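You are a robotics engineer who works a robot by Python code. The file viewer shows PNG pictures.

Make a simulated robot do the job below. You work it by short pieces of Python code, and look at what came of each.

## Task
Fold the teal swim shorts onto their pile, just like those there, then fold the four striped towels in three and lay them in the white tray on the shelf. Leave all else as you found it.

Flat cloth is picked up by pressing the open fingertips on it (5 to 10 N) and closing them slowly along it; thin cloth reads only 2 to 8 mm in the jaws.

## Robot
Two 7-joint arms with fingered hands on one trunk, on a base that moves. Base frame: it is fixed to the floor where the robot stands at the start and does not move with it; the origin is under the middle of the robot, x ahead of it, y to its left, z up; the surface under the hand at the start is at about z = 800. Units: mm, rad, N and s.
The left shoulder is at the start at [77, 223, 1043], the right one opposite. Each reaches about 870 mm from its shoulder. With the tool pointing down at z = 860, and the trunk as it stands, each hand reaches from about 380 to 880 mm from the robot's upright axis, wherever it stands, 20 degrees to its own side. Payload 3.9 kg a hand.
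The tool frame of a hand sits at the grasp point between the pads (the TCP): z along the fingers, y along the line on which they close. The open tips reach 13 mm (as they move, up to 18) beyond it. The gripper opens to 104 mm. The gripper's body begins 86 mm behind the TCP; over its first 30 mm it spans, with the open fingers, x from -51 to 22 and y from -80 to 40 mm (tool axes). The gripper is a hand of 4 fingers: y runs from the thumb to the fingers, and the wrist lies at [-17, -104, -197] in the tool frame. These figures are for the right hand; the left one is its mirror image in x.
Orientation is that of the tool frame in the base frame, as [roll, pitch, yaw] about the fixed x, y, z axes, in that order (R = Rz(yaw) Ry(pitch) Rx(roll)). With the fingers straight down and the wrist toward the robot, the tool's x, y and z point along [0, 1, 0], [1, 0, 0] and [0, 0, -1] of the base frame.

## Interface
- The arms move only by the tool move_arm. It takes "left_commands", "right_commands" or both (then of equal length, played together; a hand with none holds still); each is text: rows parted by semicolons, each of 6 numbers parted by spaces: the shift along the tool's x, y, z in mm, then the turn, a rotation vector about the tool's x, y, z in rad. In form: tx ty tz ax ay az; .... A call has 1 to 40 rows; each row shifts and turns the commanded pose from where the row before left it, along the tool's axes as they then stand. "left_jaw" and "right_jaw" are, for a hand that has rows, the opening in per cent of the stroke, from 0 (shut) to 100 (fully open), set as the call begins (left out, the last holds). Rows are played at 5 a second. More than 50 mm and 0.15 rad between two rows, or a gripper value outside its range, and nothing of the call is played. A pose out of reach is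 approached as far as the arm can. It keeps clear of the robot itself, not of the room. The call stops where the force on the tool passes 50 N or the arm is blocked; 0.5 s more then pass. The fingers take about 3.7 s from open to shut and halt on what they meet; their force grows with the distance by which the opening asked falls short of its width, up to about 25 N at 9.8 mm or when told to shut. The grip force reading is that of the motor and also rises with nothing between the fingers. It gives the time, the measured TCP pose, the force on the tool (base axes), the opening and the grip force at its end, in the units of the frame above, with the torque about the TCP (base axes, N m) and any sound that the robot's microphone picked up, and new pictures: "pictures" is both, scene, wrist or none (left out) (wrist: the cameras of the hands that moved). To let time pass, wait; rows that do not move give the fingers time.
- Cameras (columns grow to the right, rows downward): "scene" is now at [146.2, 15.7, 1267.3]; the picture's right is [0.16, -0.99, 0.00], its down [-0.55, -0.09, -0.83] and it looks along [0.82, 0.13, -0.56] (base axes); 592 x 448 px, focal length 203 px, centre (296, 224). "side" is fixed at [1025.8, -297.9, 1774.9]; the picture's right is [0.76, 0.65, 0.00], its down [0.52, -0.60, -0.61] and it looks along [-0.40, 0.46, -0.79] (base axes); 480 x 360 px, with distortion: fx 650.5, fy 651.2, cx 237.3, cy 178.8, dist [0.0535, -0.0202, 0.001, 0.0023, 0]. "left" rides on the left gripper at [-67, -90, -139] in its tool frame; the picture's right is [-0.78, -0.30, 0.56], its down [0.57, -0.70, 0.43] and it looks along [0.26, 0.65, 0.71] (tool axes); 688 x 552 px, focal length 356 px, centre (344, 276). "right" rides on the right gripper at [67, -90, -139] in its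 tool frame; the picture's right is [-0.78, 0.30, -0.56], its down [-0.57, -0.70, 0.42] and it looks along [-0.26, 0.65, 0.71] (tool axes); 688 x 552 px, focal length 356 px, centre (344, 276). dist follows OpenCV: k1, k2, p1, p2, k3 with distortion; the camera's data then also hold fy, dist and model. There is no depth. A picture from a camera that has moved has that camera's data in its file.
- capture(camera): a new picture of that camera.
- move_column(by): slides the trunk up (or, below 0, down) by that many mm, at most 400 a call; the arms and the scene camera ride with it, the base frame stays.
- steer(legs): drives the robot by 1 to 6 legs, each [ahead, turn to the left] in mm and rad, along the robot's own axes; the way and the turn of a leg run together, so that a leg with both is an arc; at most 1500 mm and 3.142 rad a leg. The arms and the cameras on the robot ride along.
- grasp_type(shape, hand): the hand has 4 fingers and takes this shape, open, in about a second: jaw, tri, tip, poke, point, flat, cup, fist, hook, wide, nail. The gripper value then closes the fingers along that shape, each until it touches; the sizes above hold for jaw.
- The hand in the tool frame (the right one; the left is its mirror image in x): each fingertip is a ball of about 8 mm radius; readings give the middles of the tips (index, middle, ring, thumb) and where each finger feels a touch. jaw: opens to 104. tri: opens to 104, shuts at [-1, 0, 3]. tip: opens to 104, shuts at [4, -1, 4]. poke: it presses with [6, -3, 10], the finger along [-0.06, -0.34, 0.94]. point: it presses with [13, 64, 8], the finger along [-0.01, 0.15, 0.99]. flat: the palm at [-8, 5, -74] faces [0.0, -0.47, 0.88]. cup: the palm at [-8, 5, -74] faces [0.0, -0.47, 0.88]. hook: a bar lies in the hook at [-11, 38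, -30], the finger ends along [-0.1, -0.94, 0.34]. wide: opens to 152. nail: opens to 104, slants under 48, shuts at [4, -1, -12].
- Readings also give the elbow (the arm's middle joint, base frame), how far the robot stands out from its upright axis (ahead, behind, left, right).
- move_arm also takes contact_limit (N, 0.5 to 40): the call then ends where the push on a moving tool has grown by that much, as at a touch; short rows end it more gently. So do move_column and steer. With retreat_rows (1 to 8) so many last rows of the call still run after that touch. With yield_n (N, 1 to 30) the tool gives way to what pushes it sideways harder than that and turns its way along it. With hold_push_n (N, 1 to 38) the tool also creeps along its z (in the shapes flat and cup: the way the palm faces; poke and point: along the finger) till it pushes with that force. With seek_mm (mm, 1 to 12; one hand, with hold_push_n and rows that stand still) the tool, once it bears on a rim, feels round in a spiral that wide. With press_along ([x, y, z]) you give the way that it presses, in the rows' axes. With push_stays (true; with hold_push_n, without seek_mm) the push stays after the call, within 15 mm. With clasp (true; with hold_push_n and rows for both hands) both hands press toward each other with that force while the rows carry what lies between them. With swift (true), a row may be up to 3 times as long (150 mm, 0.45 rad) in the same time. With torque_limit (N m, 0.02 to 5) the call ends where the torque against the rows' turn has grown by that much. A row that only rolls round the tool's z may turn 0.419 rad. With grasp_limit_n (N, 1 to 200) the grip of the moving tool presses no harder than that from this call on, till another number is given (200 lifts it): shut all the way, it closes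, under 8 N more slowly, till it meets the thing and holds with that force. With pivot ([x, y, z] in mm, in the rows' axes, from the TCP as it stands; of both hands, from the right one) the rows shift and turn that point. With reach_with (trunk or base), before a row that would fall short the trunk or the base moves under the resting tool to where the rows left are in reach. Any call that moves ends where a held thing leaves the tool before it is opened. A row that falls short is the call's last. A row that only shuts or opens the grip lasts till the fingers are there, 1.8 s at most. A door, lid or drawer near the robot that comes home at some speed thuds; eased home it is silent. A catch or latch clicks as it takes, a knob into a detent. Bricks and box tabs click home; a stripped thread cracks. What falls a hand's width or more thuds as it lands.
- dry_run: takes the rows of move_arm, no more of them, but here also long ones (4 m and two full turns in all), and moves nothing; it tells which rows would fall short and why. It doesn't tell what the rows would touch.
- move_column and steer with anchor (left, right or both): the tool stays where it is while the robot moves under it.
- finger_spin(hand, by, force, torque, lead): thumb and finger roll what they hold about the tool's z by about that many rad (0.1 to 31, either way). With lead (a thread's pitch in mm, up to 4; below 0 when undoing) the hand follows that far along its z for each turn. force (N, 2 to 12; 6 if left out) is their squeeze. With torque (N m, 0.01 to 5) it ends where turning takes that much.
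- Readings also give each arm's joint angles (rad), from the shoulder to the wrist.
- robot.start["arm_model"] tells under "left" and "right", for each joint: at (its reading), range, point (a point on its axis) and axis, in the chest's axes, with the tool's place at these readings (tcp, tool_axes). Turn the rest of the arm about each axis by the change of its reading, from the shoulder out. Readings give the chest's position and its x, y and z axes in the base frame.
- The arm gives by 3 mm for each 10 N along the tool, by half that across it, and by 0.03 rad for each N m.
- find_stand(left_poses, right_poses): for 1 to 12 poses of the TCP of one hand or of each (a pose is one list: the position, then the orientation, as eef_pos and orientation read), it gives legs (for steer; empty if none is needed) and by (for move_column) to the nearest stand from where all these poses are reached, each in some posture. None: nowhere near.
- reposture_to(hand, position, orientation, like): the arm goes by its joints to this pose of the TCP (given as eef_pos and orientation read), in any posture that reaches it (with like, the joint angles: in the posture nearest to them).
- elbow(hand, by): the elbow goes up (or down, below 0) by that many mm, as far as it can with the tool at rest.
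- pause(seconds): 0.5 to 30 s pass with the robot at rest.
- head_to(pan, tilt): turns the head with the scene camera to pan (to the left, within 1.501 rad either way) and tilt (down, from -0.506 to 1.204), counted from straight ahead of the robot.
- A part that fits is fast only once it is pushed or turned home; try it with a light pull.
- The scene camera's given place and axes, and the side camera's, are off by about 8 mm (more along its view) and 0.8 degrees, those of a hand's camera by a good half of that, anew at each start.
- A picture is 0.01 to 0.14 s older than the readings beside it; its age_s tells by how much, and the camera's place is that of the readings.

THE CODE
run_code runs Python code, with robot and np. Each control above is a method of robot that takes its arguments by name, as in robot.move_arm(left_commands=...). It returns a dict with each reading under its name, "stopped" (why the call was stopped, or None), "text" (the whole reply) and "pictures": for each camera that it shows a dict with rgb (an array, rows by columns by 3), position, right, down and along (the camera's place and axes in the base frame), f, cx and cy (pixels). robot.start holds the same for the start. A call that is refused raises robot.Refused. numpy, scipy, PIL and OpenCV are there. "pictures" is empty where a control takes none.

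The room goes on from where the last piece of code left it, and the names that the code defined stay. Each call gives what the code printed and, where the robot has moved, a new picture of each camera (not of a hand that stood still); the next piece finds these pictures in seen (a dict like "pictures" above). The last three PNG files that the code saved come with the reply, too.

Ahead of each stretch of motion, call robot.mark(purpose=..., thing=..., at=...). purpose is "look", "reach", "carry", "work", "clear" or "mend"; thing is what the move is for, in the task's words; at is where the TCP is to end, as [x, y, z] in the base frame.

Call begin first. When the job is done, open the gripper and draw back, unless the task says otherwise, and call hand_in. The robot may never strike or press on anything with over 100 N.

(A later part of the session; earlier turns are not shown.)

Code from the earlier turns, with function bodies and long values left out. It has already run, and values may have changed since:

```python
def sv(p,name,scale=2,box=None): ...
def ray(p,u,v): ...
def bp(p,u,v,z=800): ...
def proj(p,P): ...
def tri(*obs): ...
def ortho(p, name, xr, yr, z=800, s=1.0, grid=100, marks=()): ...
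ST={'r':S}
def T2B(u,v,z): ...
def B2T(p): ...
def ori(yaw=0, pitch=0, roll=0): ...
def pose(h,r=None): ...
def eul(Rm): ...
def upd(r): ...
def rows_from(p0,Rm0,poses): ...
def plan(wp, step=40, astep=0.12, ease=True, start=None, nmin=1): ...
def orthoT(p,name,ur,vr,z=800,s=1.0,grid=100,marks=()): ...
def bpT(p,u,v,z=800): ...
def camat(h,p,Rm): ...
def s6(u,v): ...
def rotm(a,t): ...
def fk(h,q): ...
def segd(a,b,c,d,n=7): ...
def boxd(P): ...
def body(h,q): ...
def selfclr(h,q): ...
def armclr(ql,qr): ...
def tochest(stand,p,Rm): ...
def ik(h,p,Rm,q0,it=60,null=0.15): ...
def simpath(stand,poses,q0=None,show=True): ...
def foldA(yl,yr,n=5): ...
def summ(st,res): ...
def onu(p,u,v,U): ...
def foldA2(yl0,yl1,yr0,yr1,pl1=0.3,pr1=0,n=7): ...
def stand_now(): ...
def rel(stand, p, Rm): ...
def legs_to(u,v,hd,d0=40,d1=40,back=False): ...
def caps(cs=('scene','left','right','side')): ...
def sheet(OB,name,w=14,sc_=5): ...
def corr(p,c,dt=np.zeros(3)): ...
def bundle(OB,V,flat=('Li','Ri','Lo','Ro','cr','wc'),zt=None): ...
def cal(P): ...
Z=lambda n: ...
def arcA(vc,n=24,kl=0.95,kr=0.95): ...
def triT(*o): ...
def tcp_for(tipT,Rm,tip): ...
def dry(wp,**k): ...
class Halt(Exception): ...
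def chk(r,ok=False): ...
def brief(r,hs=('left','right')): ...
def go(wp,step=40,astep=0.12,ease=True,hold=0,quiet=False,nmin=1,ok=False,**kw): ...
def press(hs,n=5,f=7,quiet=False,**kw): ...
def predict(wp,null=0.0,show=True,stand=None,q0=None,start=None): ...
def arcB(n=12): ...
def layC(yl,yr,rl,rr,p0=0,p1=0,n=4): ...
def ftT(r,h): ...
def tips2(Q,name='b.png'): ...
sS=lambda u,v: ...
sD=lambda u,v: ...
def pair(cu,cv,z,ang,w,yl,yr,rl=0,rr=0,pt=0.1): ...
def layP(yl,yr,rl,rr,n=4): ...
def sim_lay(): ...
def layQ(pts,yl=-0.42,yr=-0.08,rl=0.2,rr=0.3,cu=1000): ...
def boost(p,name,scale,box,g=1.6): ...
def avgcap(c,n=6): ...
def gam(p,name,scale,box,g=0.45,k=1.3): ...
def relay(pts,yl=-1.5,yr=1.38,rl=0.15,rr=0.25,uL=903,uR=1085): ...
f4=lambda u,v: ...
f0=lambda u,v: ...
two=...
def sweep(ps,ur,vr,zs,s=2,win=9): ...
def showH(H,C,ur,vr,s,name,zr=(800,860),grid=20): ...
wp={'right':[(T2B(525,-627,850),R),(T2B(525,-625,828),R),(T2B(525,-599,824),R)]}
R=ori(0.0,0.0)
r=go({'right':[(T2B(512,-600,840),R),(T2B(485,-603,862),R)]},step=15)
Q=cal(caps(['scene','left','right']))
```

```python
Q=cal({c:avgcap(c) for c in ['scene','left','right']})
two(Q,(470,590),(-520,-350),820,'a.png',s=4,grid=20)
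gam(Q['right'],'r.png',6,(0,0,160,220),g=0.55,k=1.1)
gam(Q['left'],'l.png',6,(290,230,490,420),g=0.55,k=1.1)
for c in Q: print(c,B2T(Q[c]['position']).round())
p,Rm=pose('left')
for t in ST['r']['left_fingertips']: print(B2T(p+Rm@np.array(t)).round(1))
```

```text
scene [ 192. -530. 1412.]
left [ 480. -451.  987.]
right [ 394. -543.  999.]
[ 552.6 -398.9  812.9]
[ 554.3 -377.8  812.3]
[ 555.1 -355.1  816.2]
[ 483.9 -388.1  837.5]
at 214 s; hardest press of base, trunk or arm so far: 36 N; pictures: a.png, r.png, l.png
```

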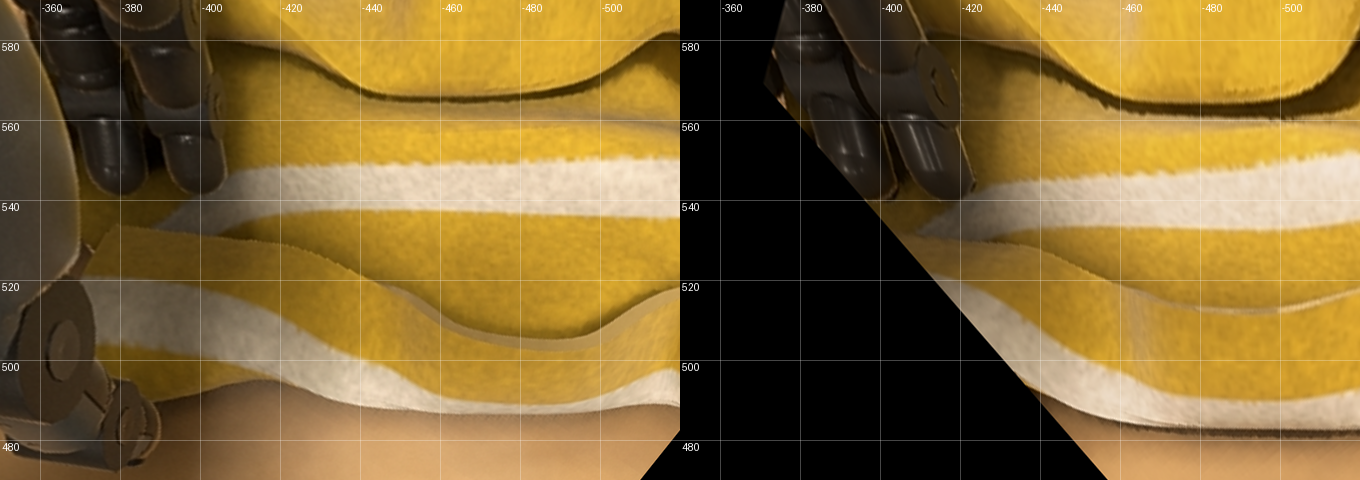

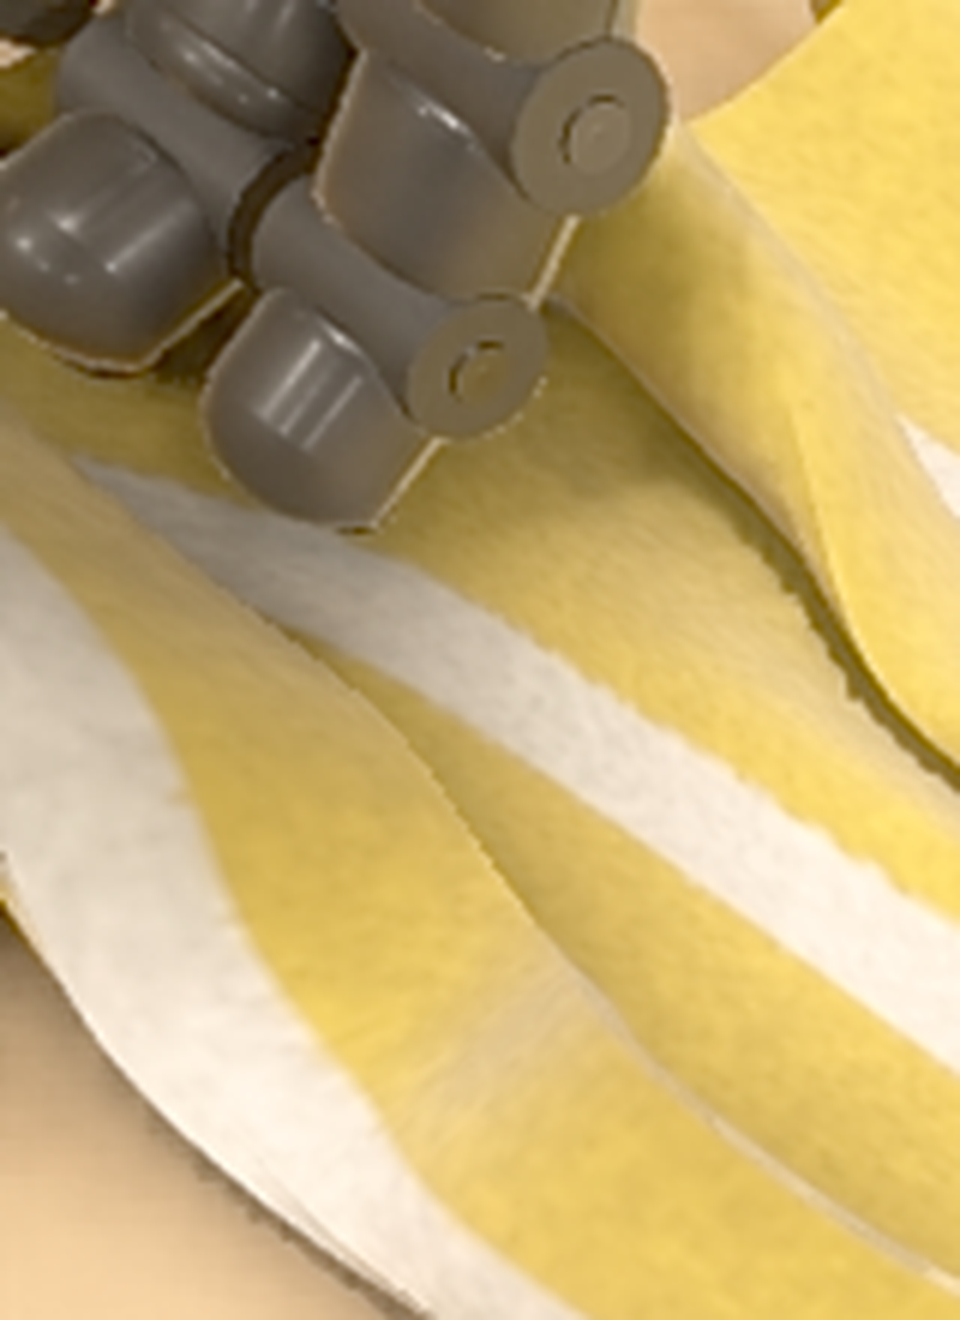

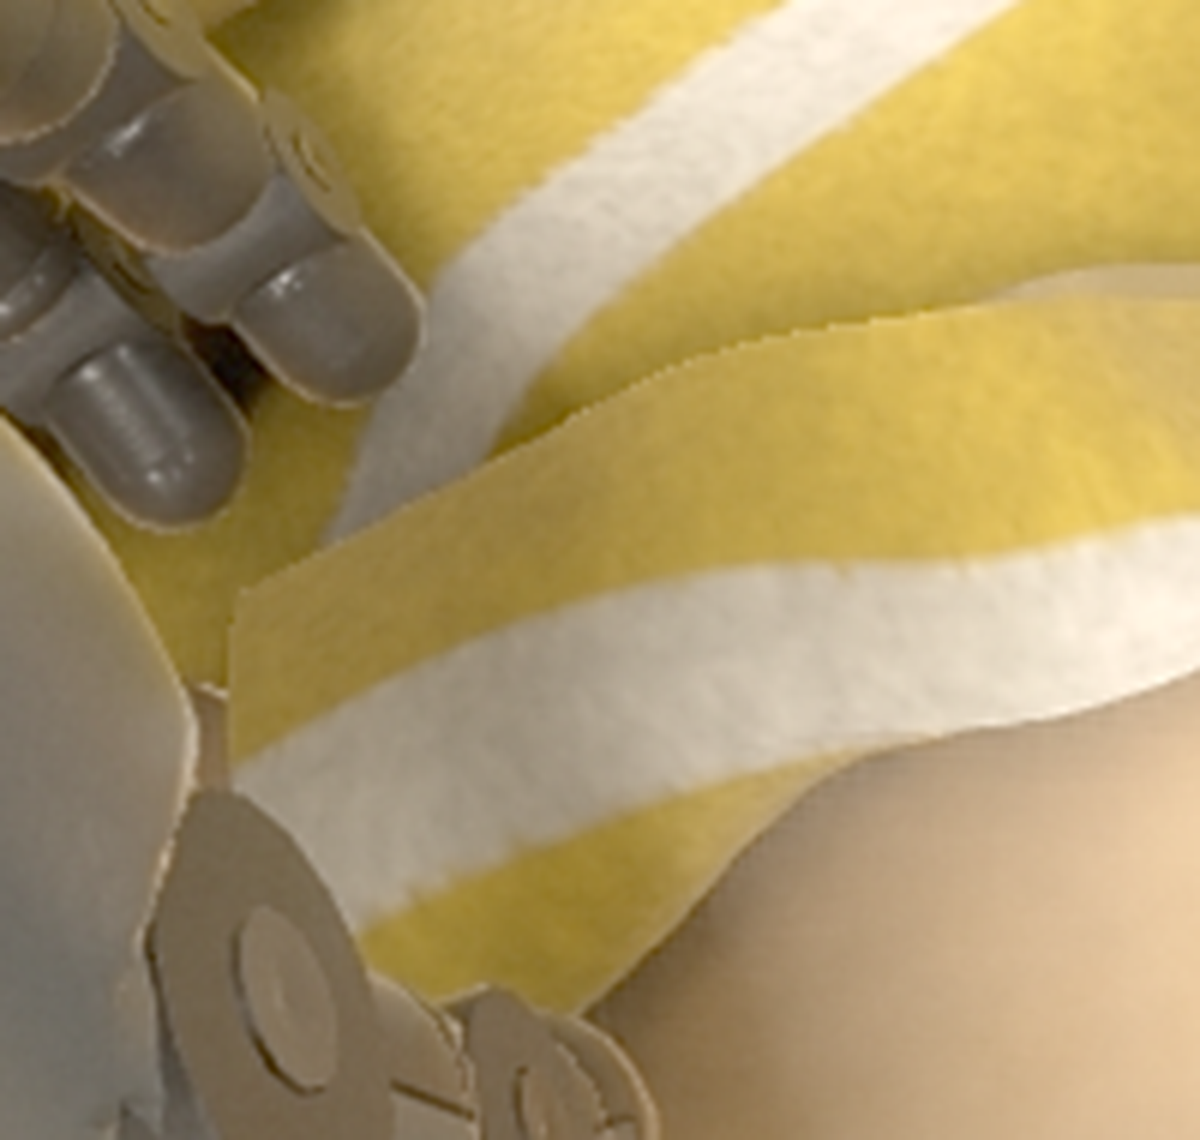

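```python
p,Rl=pose('left'); t=B2T(p)
robot.mark(purpose='reach',thing='yellow striped towel',at=T2B(505,-390,831).tolist())
r=go({'left':[(T2B(t[0]-0.5,t[1],t[2]+4),Rl),(T2B(t[0]-16,t[1]-2,t[2]+4),Rl)]},step=4,ease=False)
Q=cal(caps(['left','right']))
gam(Q['right'],'r.png',6,(0,0,160,220),g=0.55,k=1.1)
gam(Q['left'],'l.png',6,(290,230,490,420),g=0.55,k=1.1)
```

```text
t=215.1 stopped=None
 left T[ 504.6 -390.1  830.2] y[ 0.95 -0.   -0.33] z[-0.33  0.   -0.95] F[0.9, 0.3, 0.2] open 57.0 gf 0.1
    q[1.62, 1.24, -2.12, 2.3, 0.88, -0.87, 1.66] elbow[ 339. -119. 1255.]
 base T[  53. -543.] hd -0.010 chest z 1175
at 215 s; hardest press of base, trunk or arm so far: 36 N; pictures: scene, left, side, r.png, l.png
```

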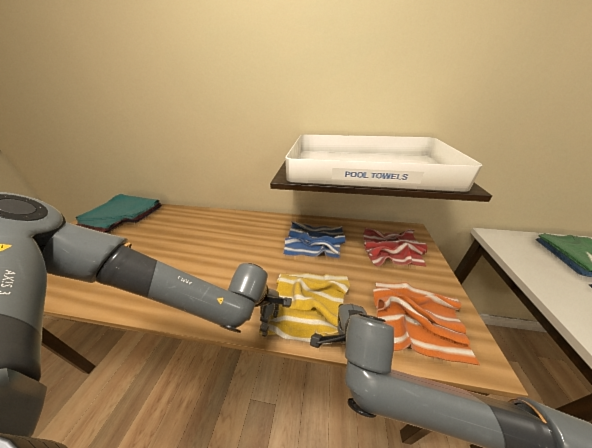

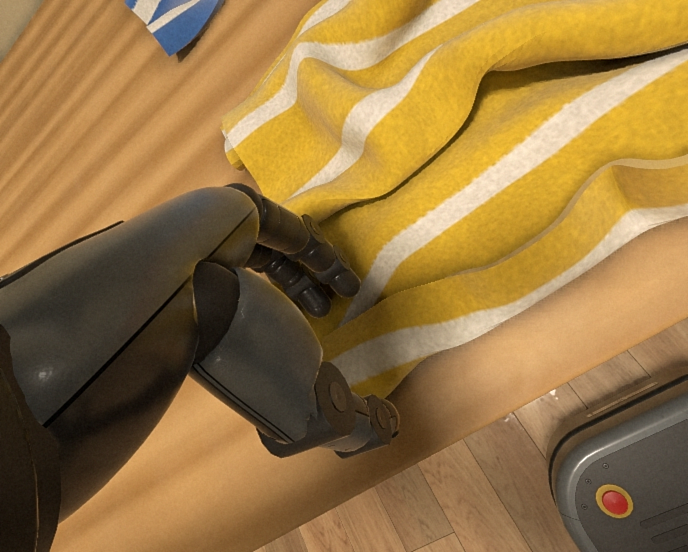

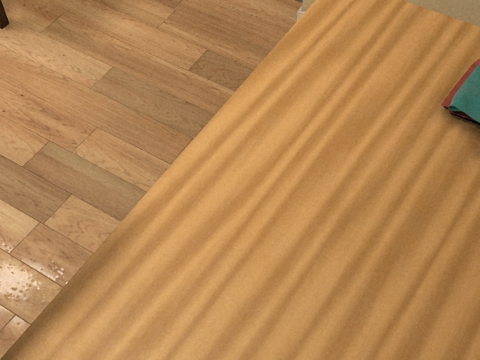

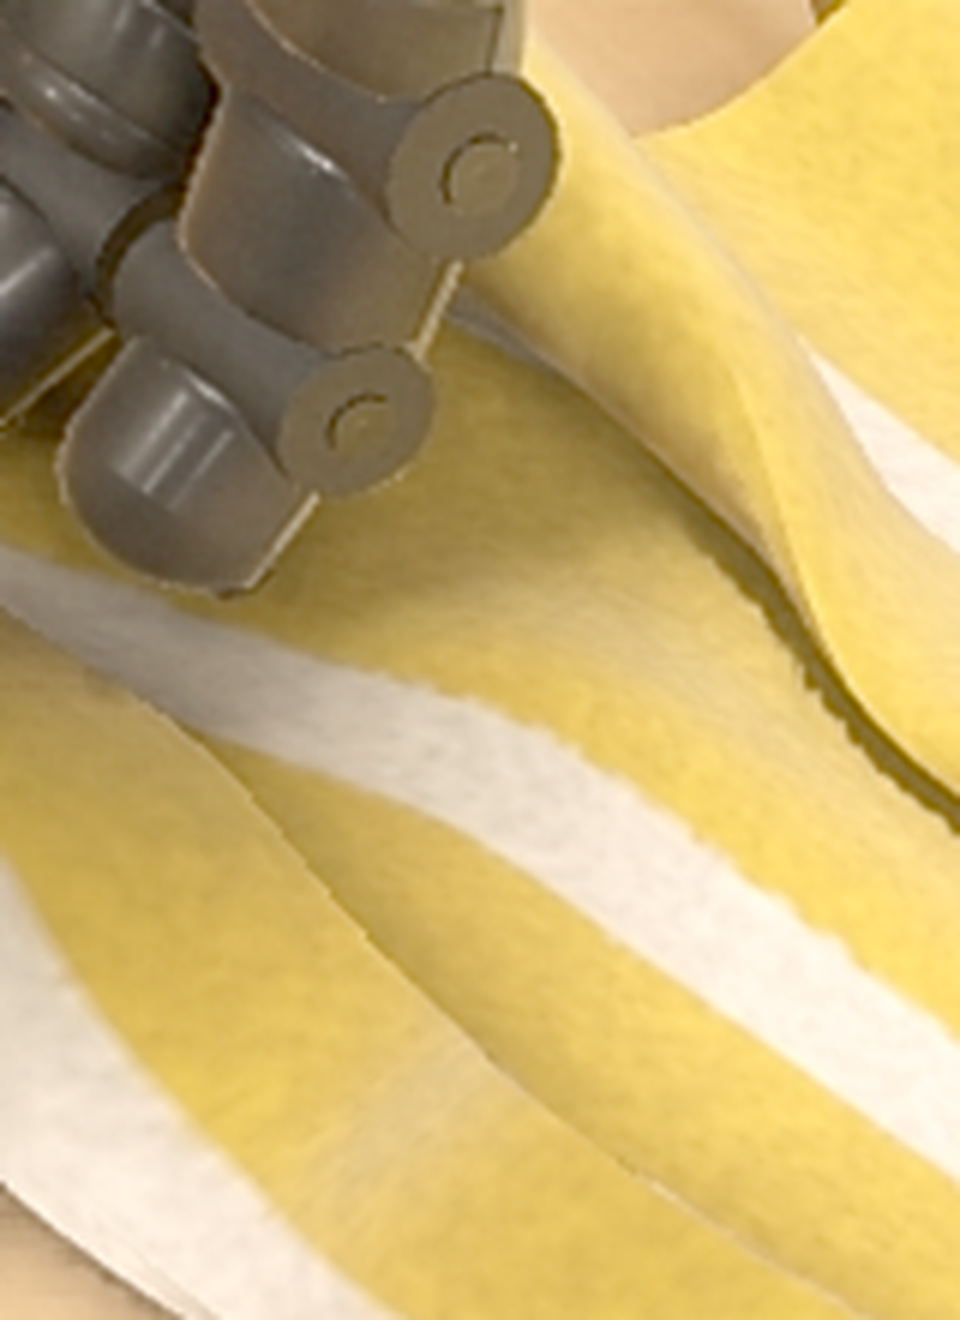

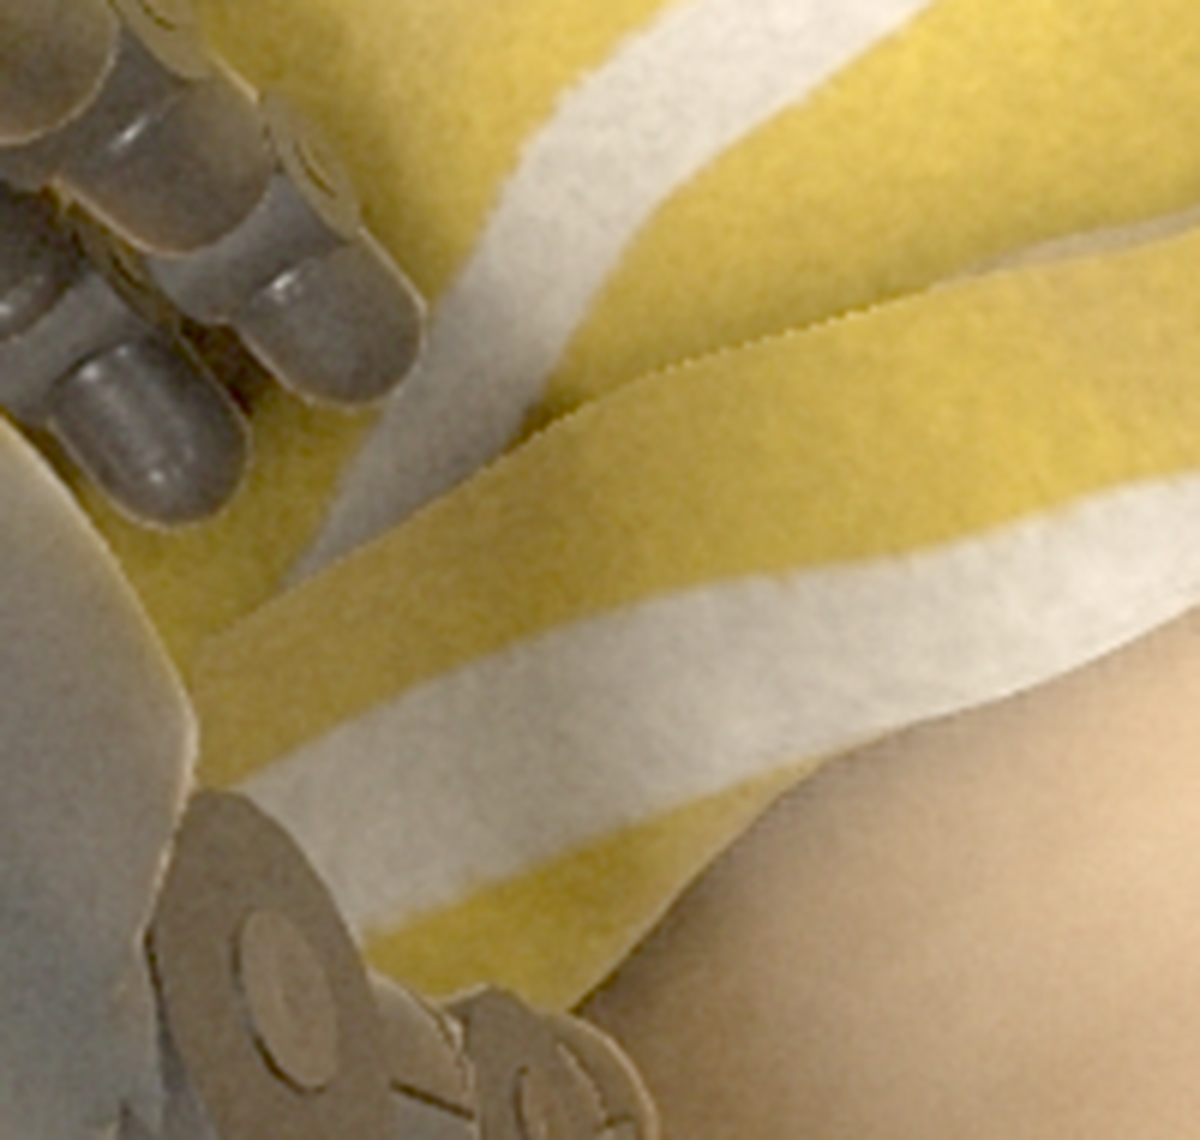

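```python
Q=cal({c:avgcap(c) for c in ['scene','left','right']})
# index distal joint cap in both
a=(Q['left'],290+315/6,230+165/6); b=(Q['right'],357/6,423/6)
print(triT(a,b))
two(Q,(450,570),(-560,-380),828,'a.png',s=4,grid=20)
two(Q,(450,570),(-560,-380),840,'b.png',s=4,grid=20)
```

```text
[ 555. -407.  813.] [array([ 1.1, -9.5]), array([-12.3,  -1.1])]
[ 555.22247435 -407.30628426  813.19675371]
at 215 s; hardest press of base, trunk or arm so far: 36 N; pictures: a.png, b.png
```

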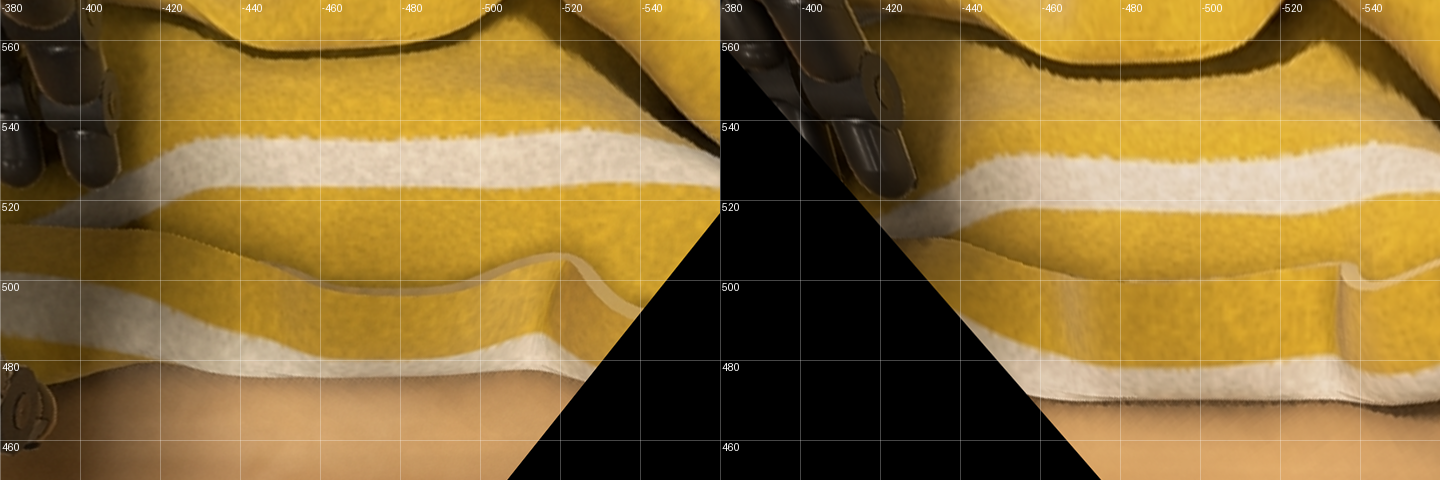

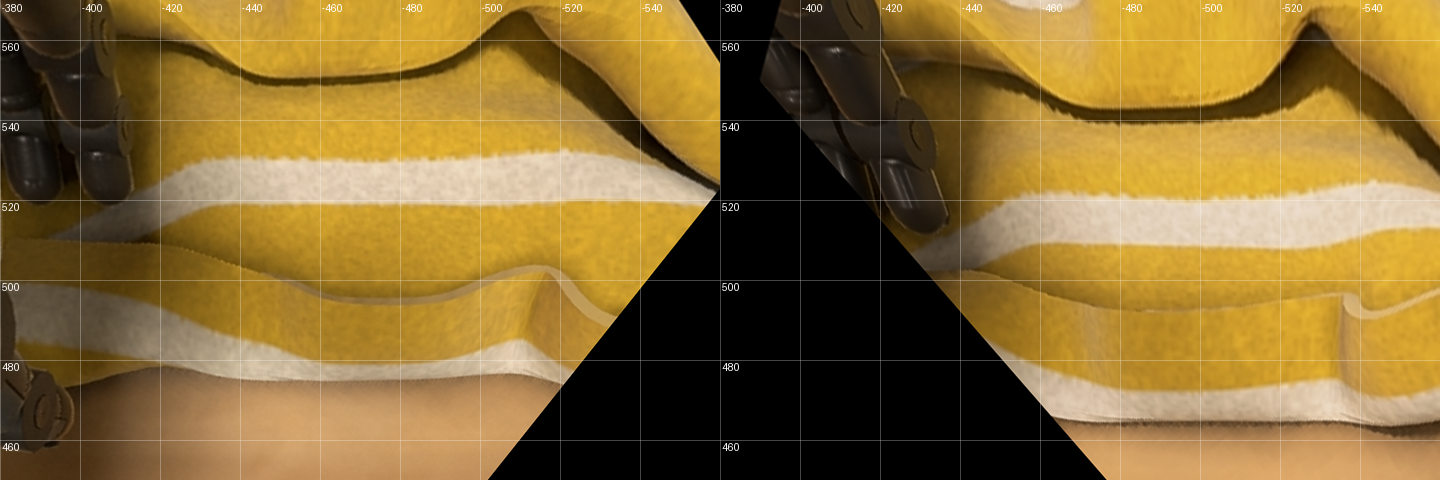

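```python
pr,Rr=pose('right'); tr=B2T(pr)
for yr,rr in [(0.2,0.3),(0.3,0.35),(0.15,0.45)]:
  for rl in (-0.1,-0.2):
    Rr2=ori(yr,0.05,rr); Rl2=ori(-0.05,-0.1,rl)
    wp={'left':[(T2B(505,-410,850),ori(0,-0.25,rl/2)),(T2B(500,-470,852),Rl2),(T2B(499,-478,830),Rl2)],
        'right':[(T2B(484,-604,863),ori(yr/2,0.02,rr/2)),(T2B(483,-606,864),Rr2),(T2B(483,-606,864),Rr2)]}
    print(yr,rr,rl,end=' '); predict(wp)
```

```text
0.2 0.3 -0.1 {'err': 0.0, 'elbz': 1017.05, 'self': 118.73, 'arms': 53.83, 'lim': 0.45, 'q4': 2.43, 'shelf': 282.23, 'wall': 622.69} {'left': ([1.48, 1.08, -2.05, 2.33, 0.43, -0.99, 2.05], [369.0, -143.0, 1216.0]), 'right': ([0.39, 1.11, -1.04, 2.43, 0.26, -1.0, 1.38], [223.0, -1009.0, 1047.0])}
0.2 0.3 -0.2 {'err': 0.0, 'elbz': 1017.05, 'self': 118.73, 'arms': 63.4, 'lim': 0.45, 'q4': 2.43, 'shelf': 282.36, 'wall': 622.75} {'left': ([1.42, 1.15, -2.03, 2.33, 0.34, -0.89, 2.09], [354.0, -125.0, 1208.0]), 'right': ([0.39, 1.11, -1.04, 2.43, 0.26, -1.0, 1.38], [223.0, -1009.0, 1047.0])}
0.3 0.35 -0.1 {'err': 0.0, 'elbz': 1017.35, 'self': 119.3, 'arms': 63.4, 'lim': 0.45, 'q4': 2.43, 'shelf': 281.36, 'wall': 622.29} {'left': ([1.48, 1.08, -2.05, 2.33, 0.43, -0.99, 2.05], [369.0, -143.0, 1216.0]), 'right': ([0.39, 1.17, -1.01, 2.42, 0.38, -0.84, 1.28], [220.0, -1018.0, 1061.0])}
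0.3 0.35 -0.2 {'err': 0.0, 'elbz': 1017.35, 'self': 119.3, 'arms': 63.4, 'lim': 0.45, 'q4': 2.43, 'shelf': 281.46, 'wall': 622.34} {'left': ([1.42, 1.15, -2.03, 2.33, 0.34, -0.89, 2.09], [354.0, -125.0, 1208.0]), 'right': ([0.39, 1.17, -1.01, 2.42, 0.38, -0.84, 1.28], [220.0, -1018.0, 1061.0])}
0.15 0.45 -0.1 {'err': 0.0, 'elbz': 1016.03, 'self': 118.6, 'arms': 63.4, 'lim': 0.45, 'q4': 2.43, 'shelf': 281.35, 'wall': 622.29} {'left': ([1.48, 1.08, -2.05, 2.33, 0.43, -0.99, 2.05], [369.0, -143.0, 1216.0]), 'right': ([0.29, 1.15, -0.98, 2.42, 0.25, -0.84, 1.46], [201.0, -1017.0, 1048.0])}
0.15 0.45 -0.2 {'err': 0.0, 'elbz': 1016.03, 'self': 118.6, 'arms': 63.4, 'lim': 0.45, 'q4': 2.43, 'shelf': 281.45, 'wall': 622.33} {'left': ([1.42, 1.15, -2.03, 2.33, 0.34, -0.89, 2.09], [354.0, -125.0, 1208.0]), 'right': ([0.29, 1.15, -0.98, 2.42, 0.25, -0.84, 1.46], [201.0, -1017.0, 1048.0])}
at 215 s; hardest press of base, trunk or arm so far: 36 N; pictures: none, as the robot has not moved
```

```python
Rr2=ori(0.15,0.05,0.25); Rl2=ori(-0.05,-0.1,-0.1)
wp={'left':[(T2B(505,-398,850),ori(0,-0.28,-0.02)),(T2B(501,-472,860),Rl2)],
    'right':[(T2B(485,-603,863),ori(0.05,0.02,0.08)),(T2B(483,-606,864),Rr2)]}
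predict(wp)
robot.mark(purpose='mend',thing='yellow striped towel (turned-back edge)',at=T2B(499,-475,830).tolist())
r=go(wp,step=22,astep=0.06,left_jaw=25)
Q=cal(caps(['left','right']))
two(Q,(450,570),(-560,-380),828,'a.png',s=4,grid=20)
```

```text
{'err': 0.0, 'elbz': 1016.75, 'self': 117.73, 'arms': 44.81, 'lim': 0.45, 'q4': 2.44, 'shelf': 282.5, 'wall': 623.26} {'left': ([1.55, 1.15, -2.04, 2.39, 0.51, -0.98, 2.0], [358.0, -134.0, 1237.0]), 'right': ([0.42, 1.07, -1.07, 2.44, 0.2, -1.11, 1.42], [231.0, -1002.0, 1039.0])}
t=217.1 stopped=None
 left T[ 500.8 -472.   860.5] y[ 0.99 -0.05 -0.1 ] z[-0.11 -0.1  -0.99] F[0.6, 0.3, 0.5] open 27.0 gf 0.0
    q[1.56, 1.15, -2.04, 2.4, 0.51, -0.98, 2.0] elbow[ 357. -133. 1237.]
 right T[ 483.1 -606.4  864.2] y[0.99 0.15 0.05] z[ 0.01  0.25 -0.97] F[0.4, 0.4, 0.0] open 0.0 gf 25.4
    q[0.41, 1.07, -1.07, 2.44, 0.2, -1.12, 1.42] elbow[  231. -1003.  1038.]
 base T[  53. -543.] hd -0.010 chest z 1175
at 217 s; hardest press of base, trunk or arm so far: 36 N; pictures: scene, right, left, side, a.png
```

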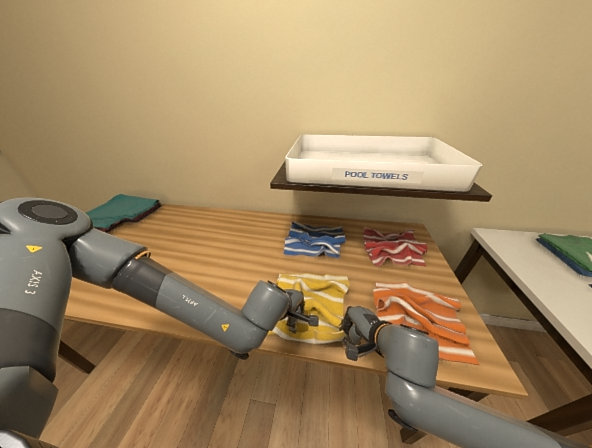

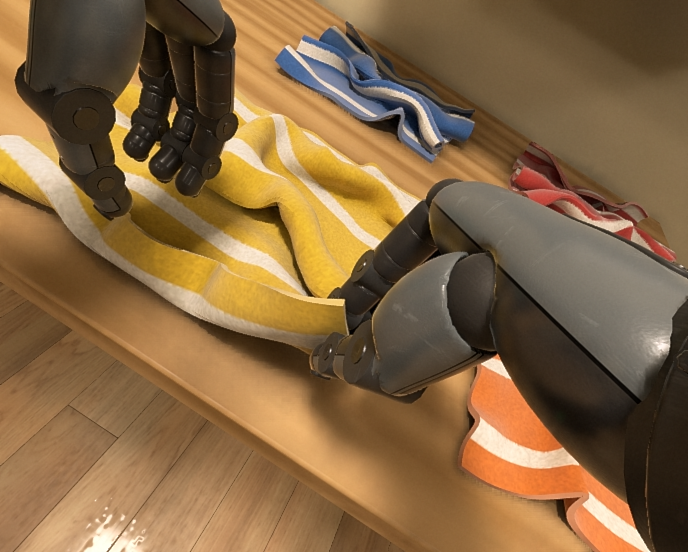

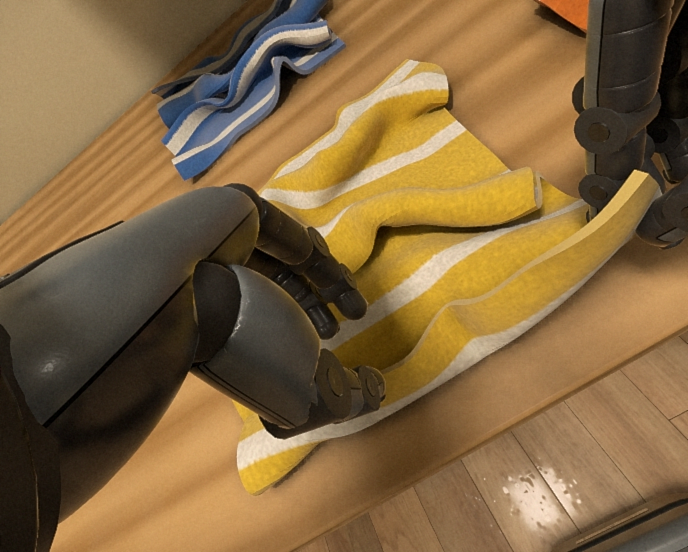

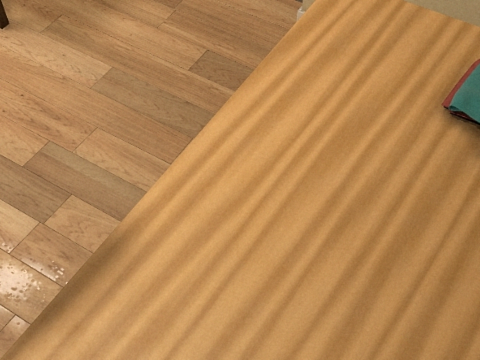

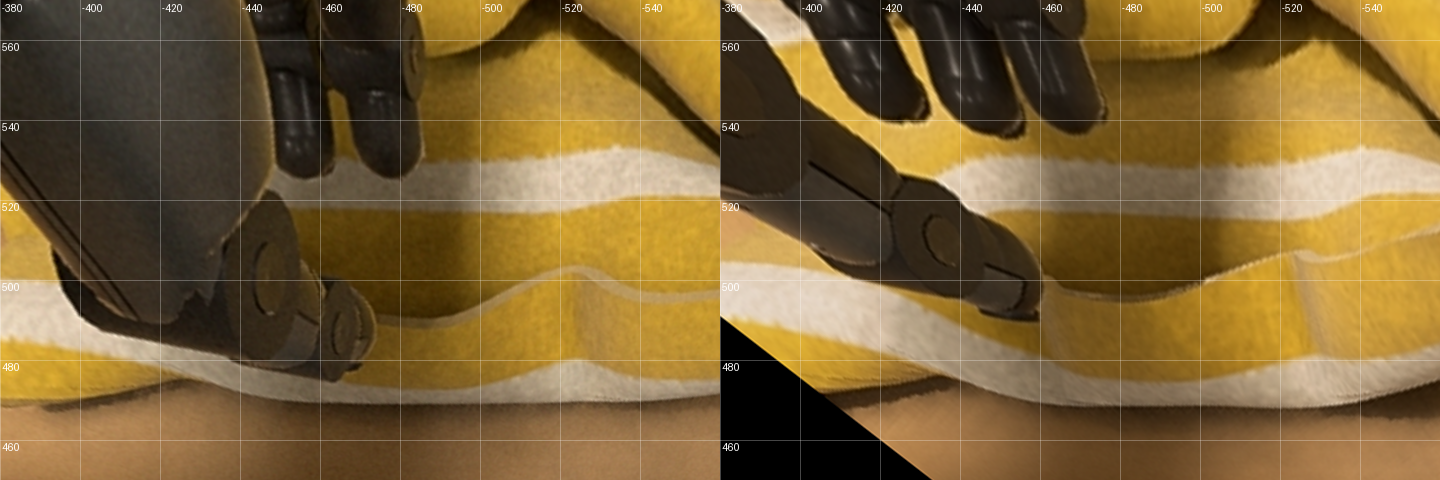

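```python
wp={'left':[(T2B(494,-474,842),Rl2),(T2B(491,-475,829),Rl2),(T2B(483,-475,828),Rl2)]}
r=go(wp,step=10,contact_limit=4)
Q=cal(caps(['left','right']))
gam(Q['right'],'r.png',4,(0,130,330,400),g=0.6,k=1.1)
gam(Q['left'],'l.png',4,(250,230,550,480),g=0.6,k=1.1)
```

```text
t=219.1 stopped=None
 left T[ 482.6 -474.9  827.6] y[ 0.99 -0.05 -0.1 ] z[-0.11 -0.1  -0.99] F[0.5, 0.6, 0.1] open 27.0 gf 0.0
    q[1.47, 1.1, -2.08, 2.38, 0.38, -1.01, 2.08] elbow[ 365. -138. 1214.]
 base T[  53. -543.] hd -0.010 chest z 1174
at 219 s; hardest press of base, trunk or arm so far: 36 N; pictures: scene, left, side, r.png, l.png
```

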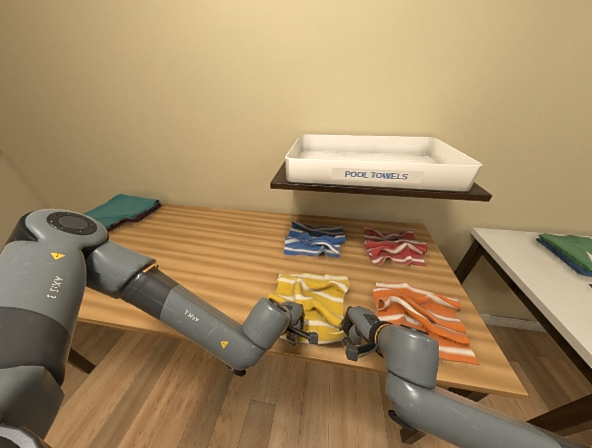

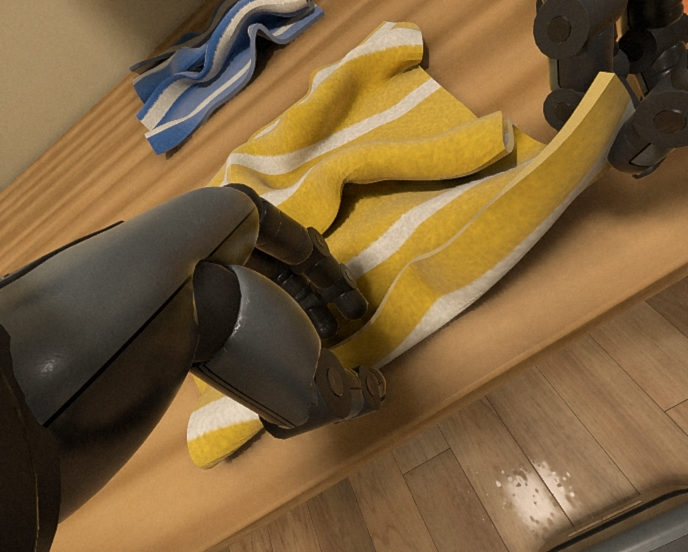

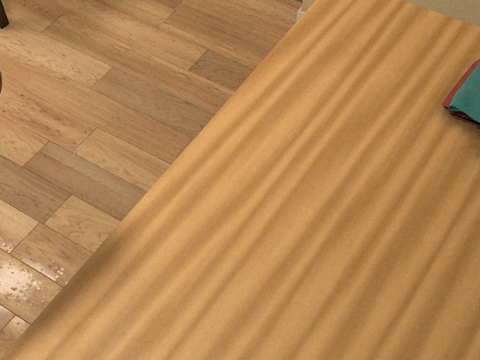

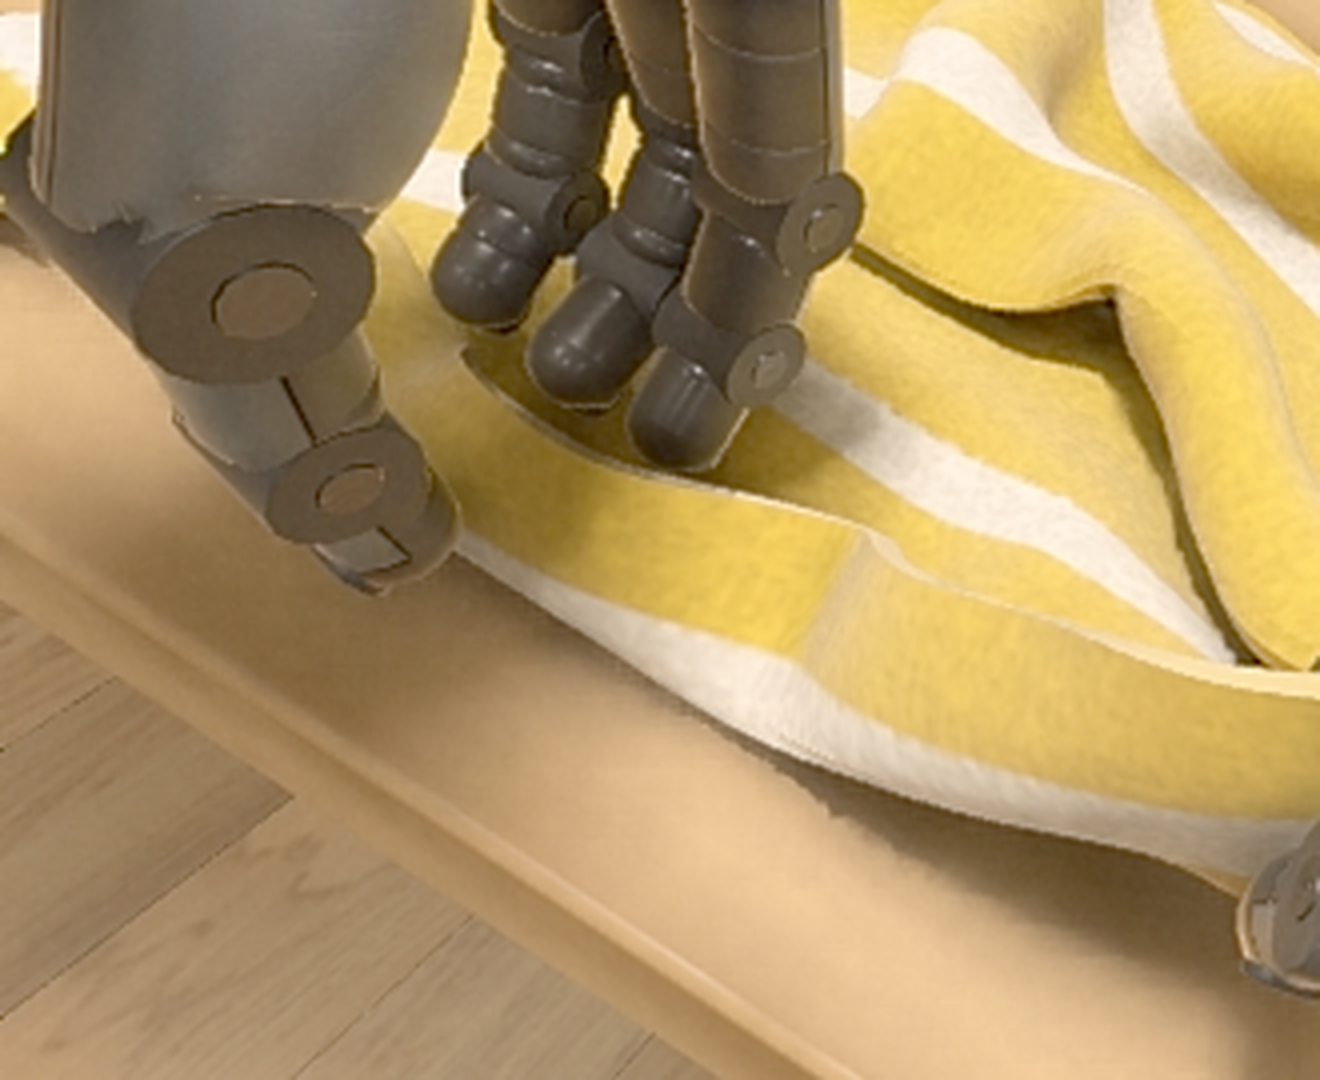

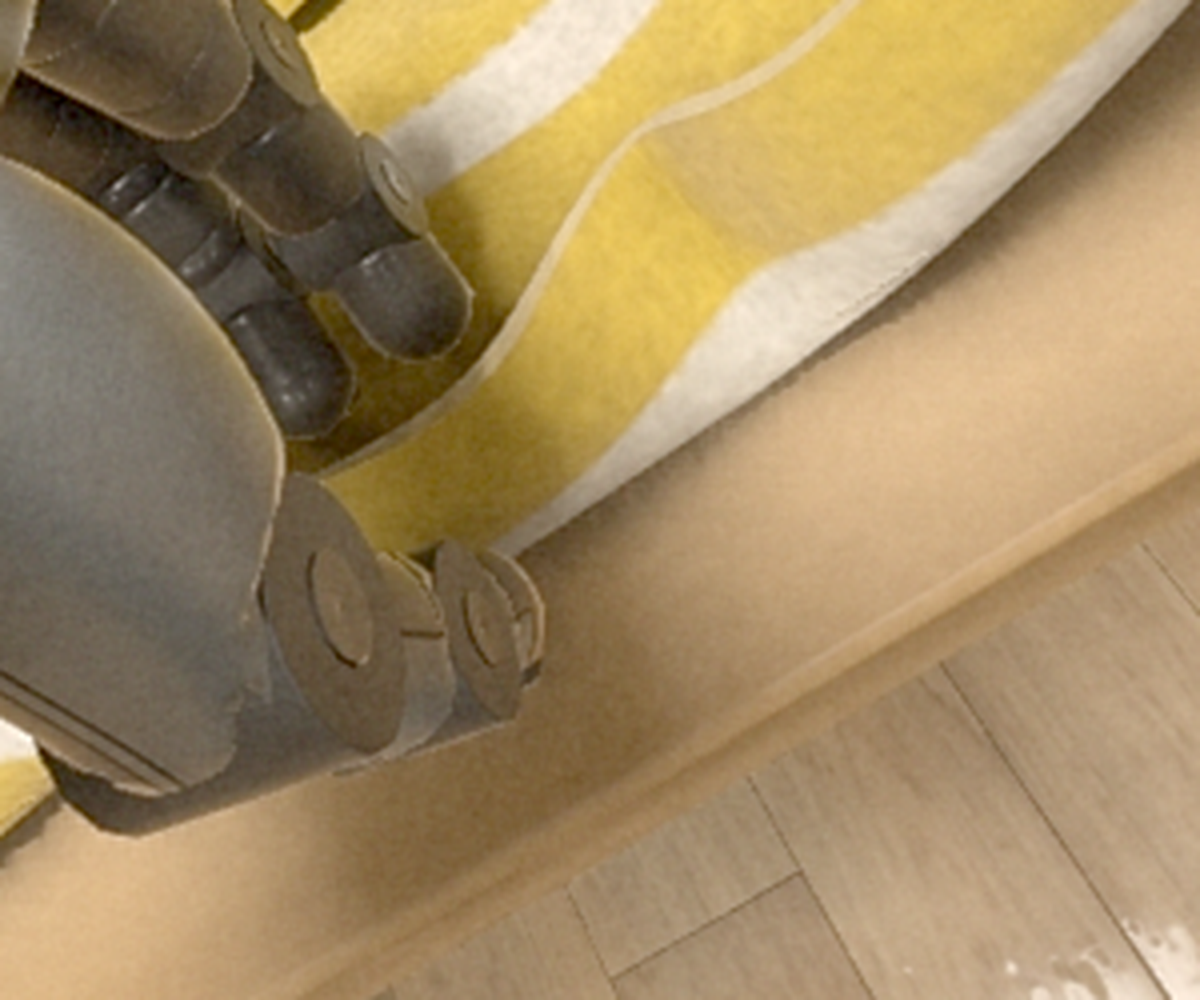

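```python
Rl3=ori(0.0,-0.1,-0.1)
wp={'left':[(T2B(490,-488,830),Rl3),(T2B(489,-493,828),Rl3),(T2B(478,-491,826),Rl3)]}
predict(wp)
r=go(wp,step=7,hold=1)
r=chk(robot.move_arm(left_commands=Z(2),left_jaw=9)); brief(r,['left'])
Q=cal(caps(['left','right']))
gam(Q['right'],'r.png',4,(0,130,330,400),g=0.6,k=1.1)
gam(Q['left'],'l.png',4,(250,230,550,480),g=0.6,k=1.1)
```

```text
{'err': 0.0, 'elbz': 1206.35, 'self': 147.19, 'arms': 24.87, 'lim': 0.52, 'q4': 2.37, 'shelf': 332.7, 'wall': 650.06} {'left': ([1.47, 1.03, -2.05, 2.37, 0.41, -1.09, 2.15], [378.0, -153.0, 1206.0])}
t=220.8 stopped=None
 left T[ 479.  -490.7  826.3] y[ 1.  -0.  -0.1] z[-0.1  -0.1  -0.99] F[0.5, 0.1, 0.2] open 27.0 gf 0.2
    q[1.46, 1.03, -2.04, 2.37, 0.4, -1.09, 2.14] elbow[ 376. -151. 1204.]
 base T[  53. -543.] hd -0.010 chest z 1174
t=222.3 stopped=None
 left T[ 478.8 -490.7  826.3] y[ 1.  -0.  -0.1] z[-0.1  -0.1  -0.99] F[0.7, 0.4, 0.2] open 8.3 gf 4.8
    q[1.46, 1.03, -2.04, 2.37, 0.4, -1.09, 2.14] elbow[ 376. -151. 1204.]
 base T[  53. -543.] hd -0.010 chest z 1174
   left_mean force : [0.61, 0.25, 0.32]
   right_mean force : [0.24, 0.24, 0.15]
at 222 s; hardest press of base, trunk or arm so far: 36 N; pictures: scene, left, side, r.png, l.png
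```

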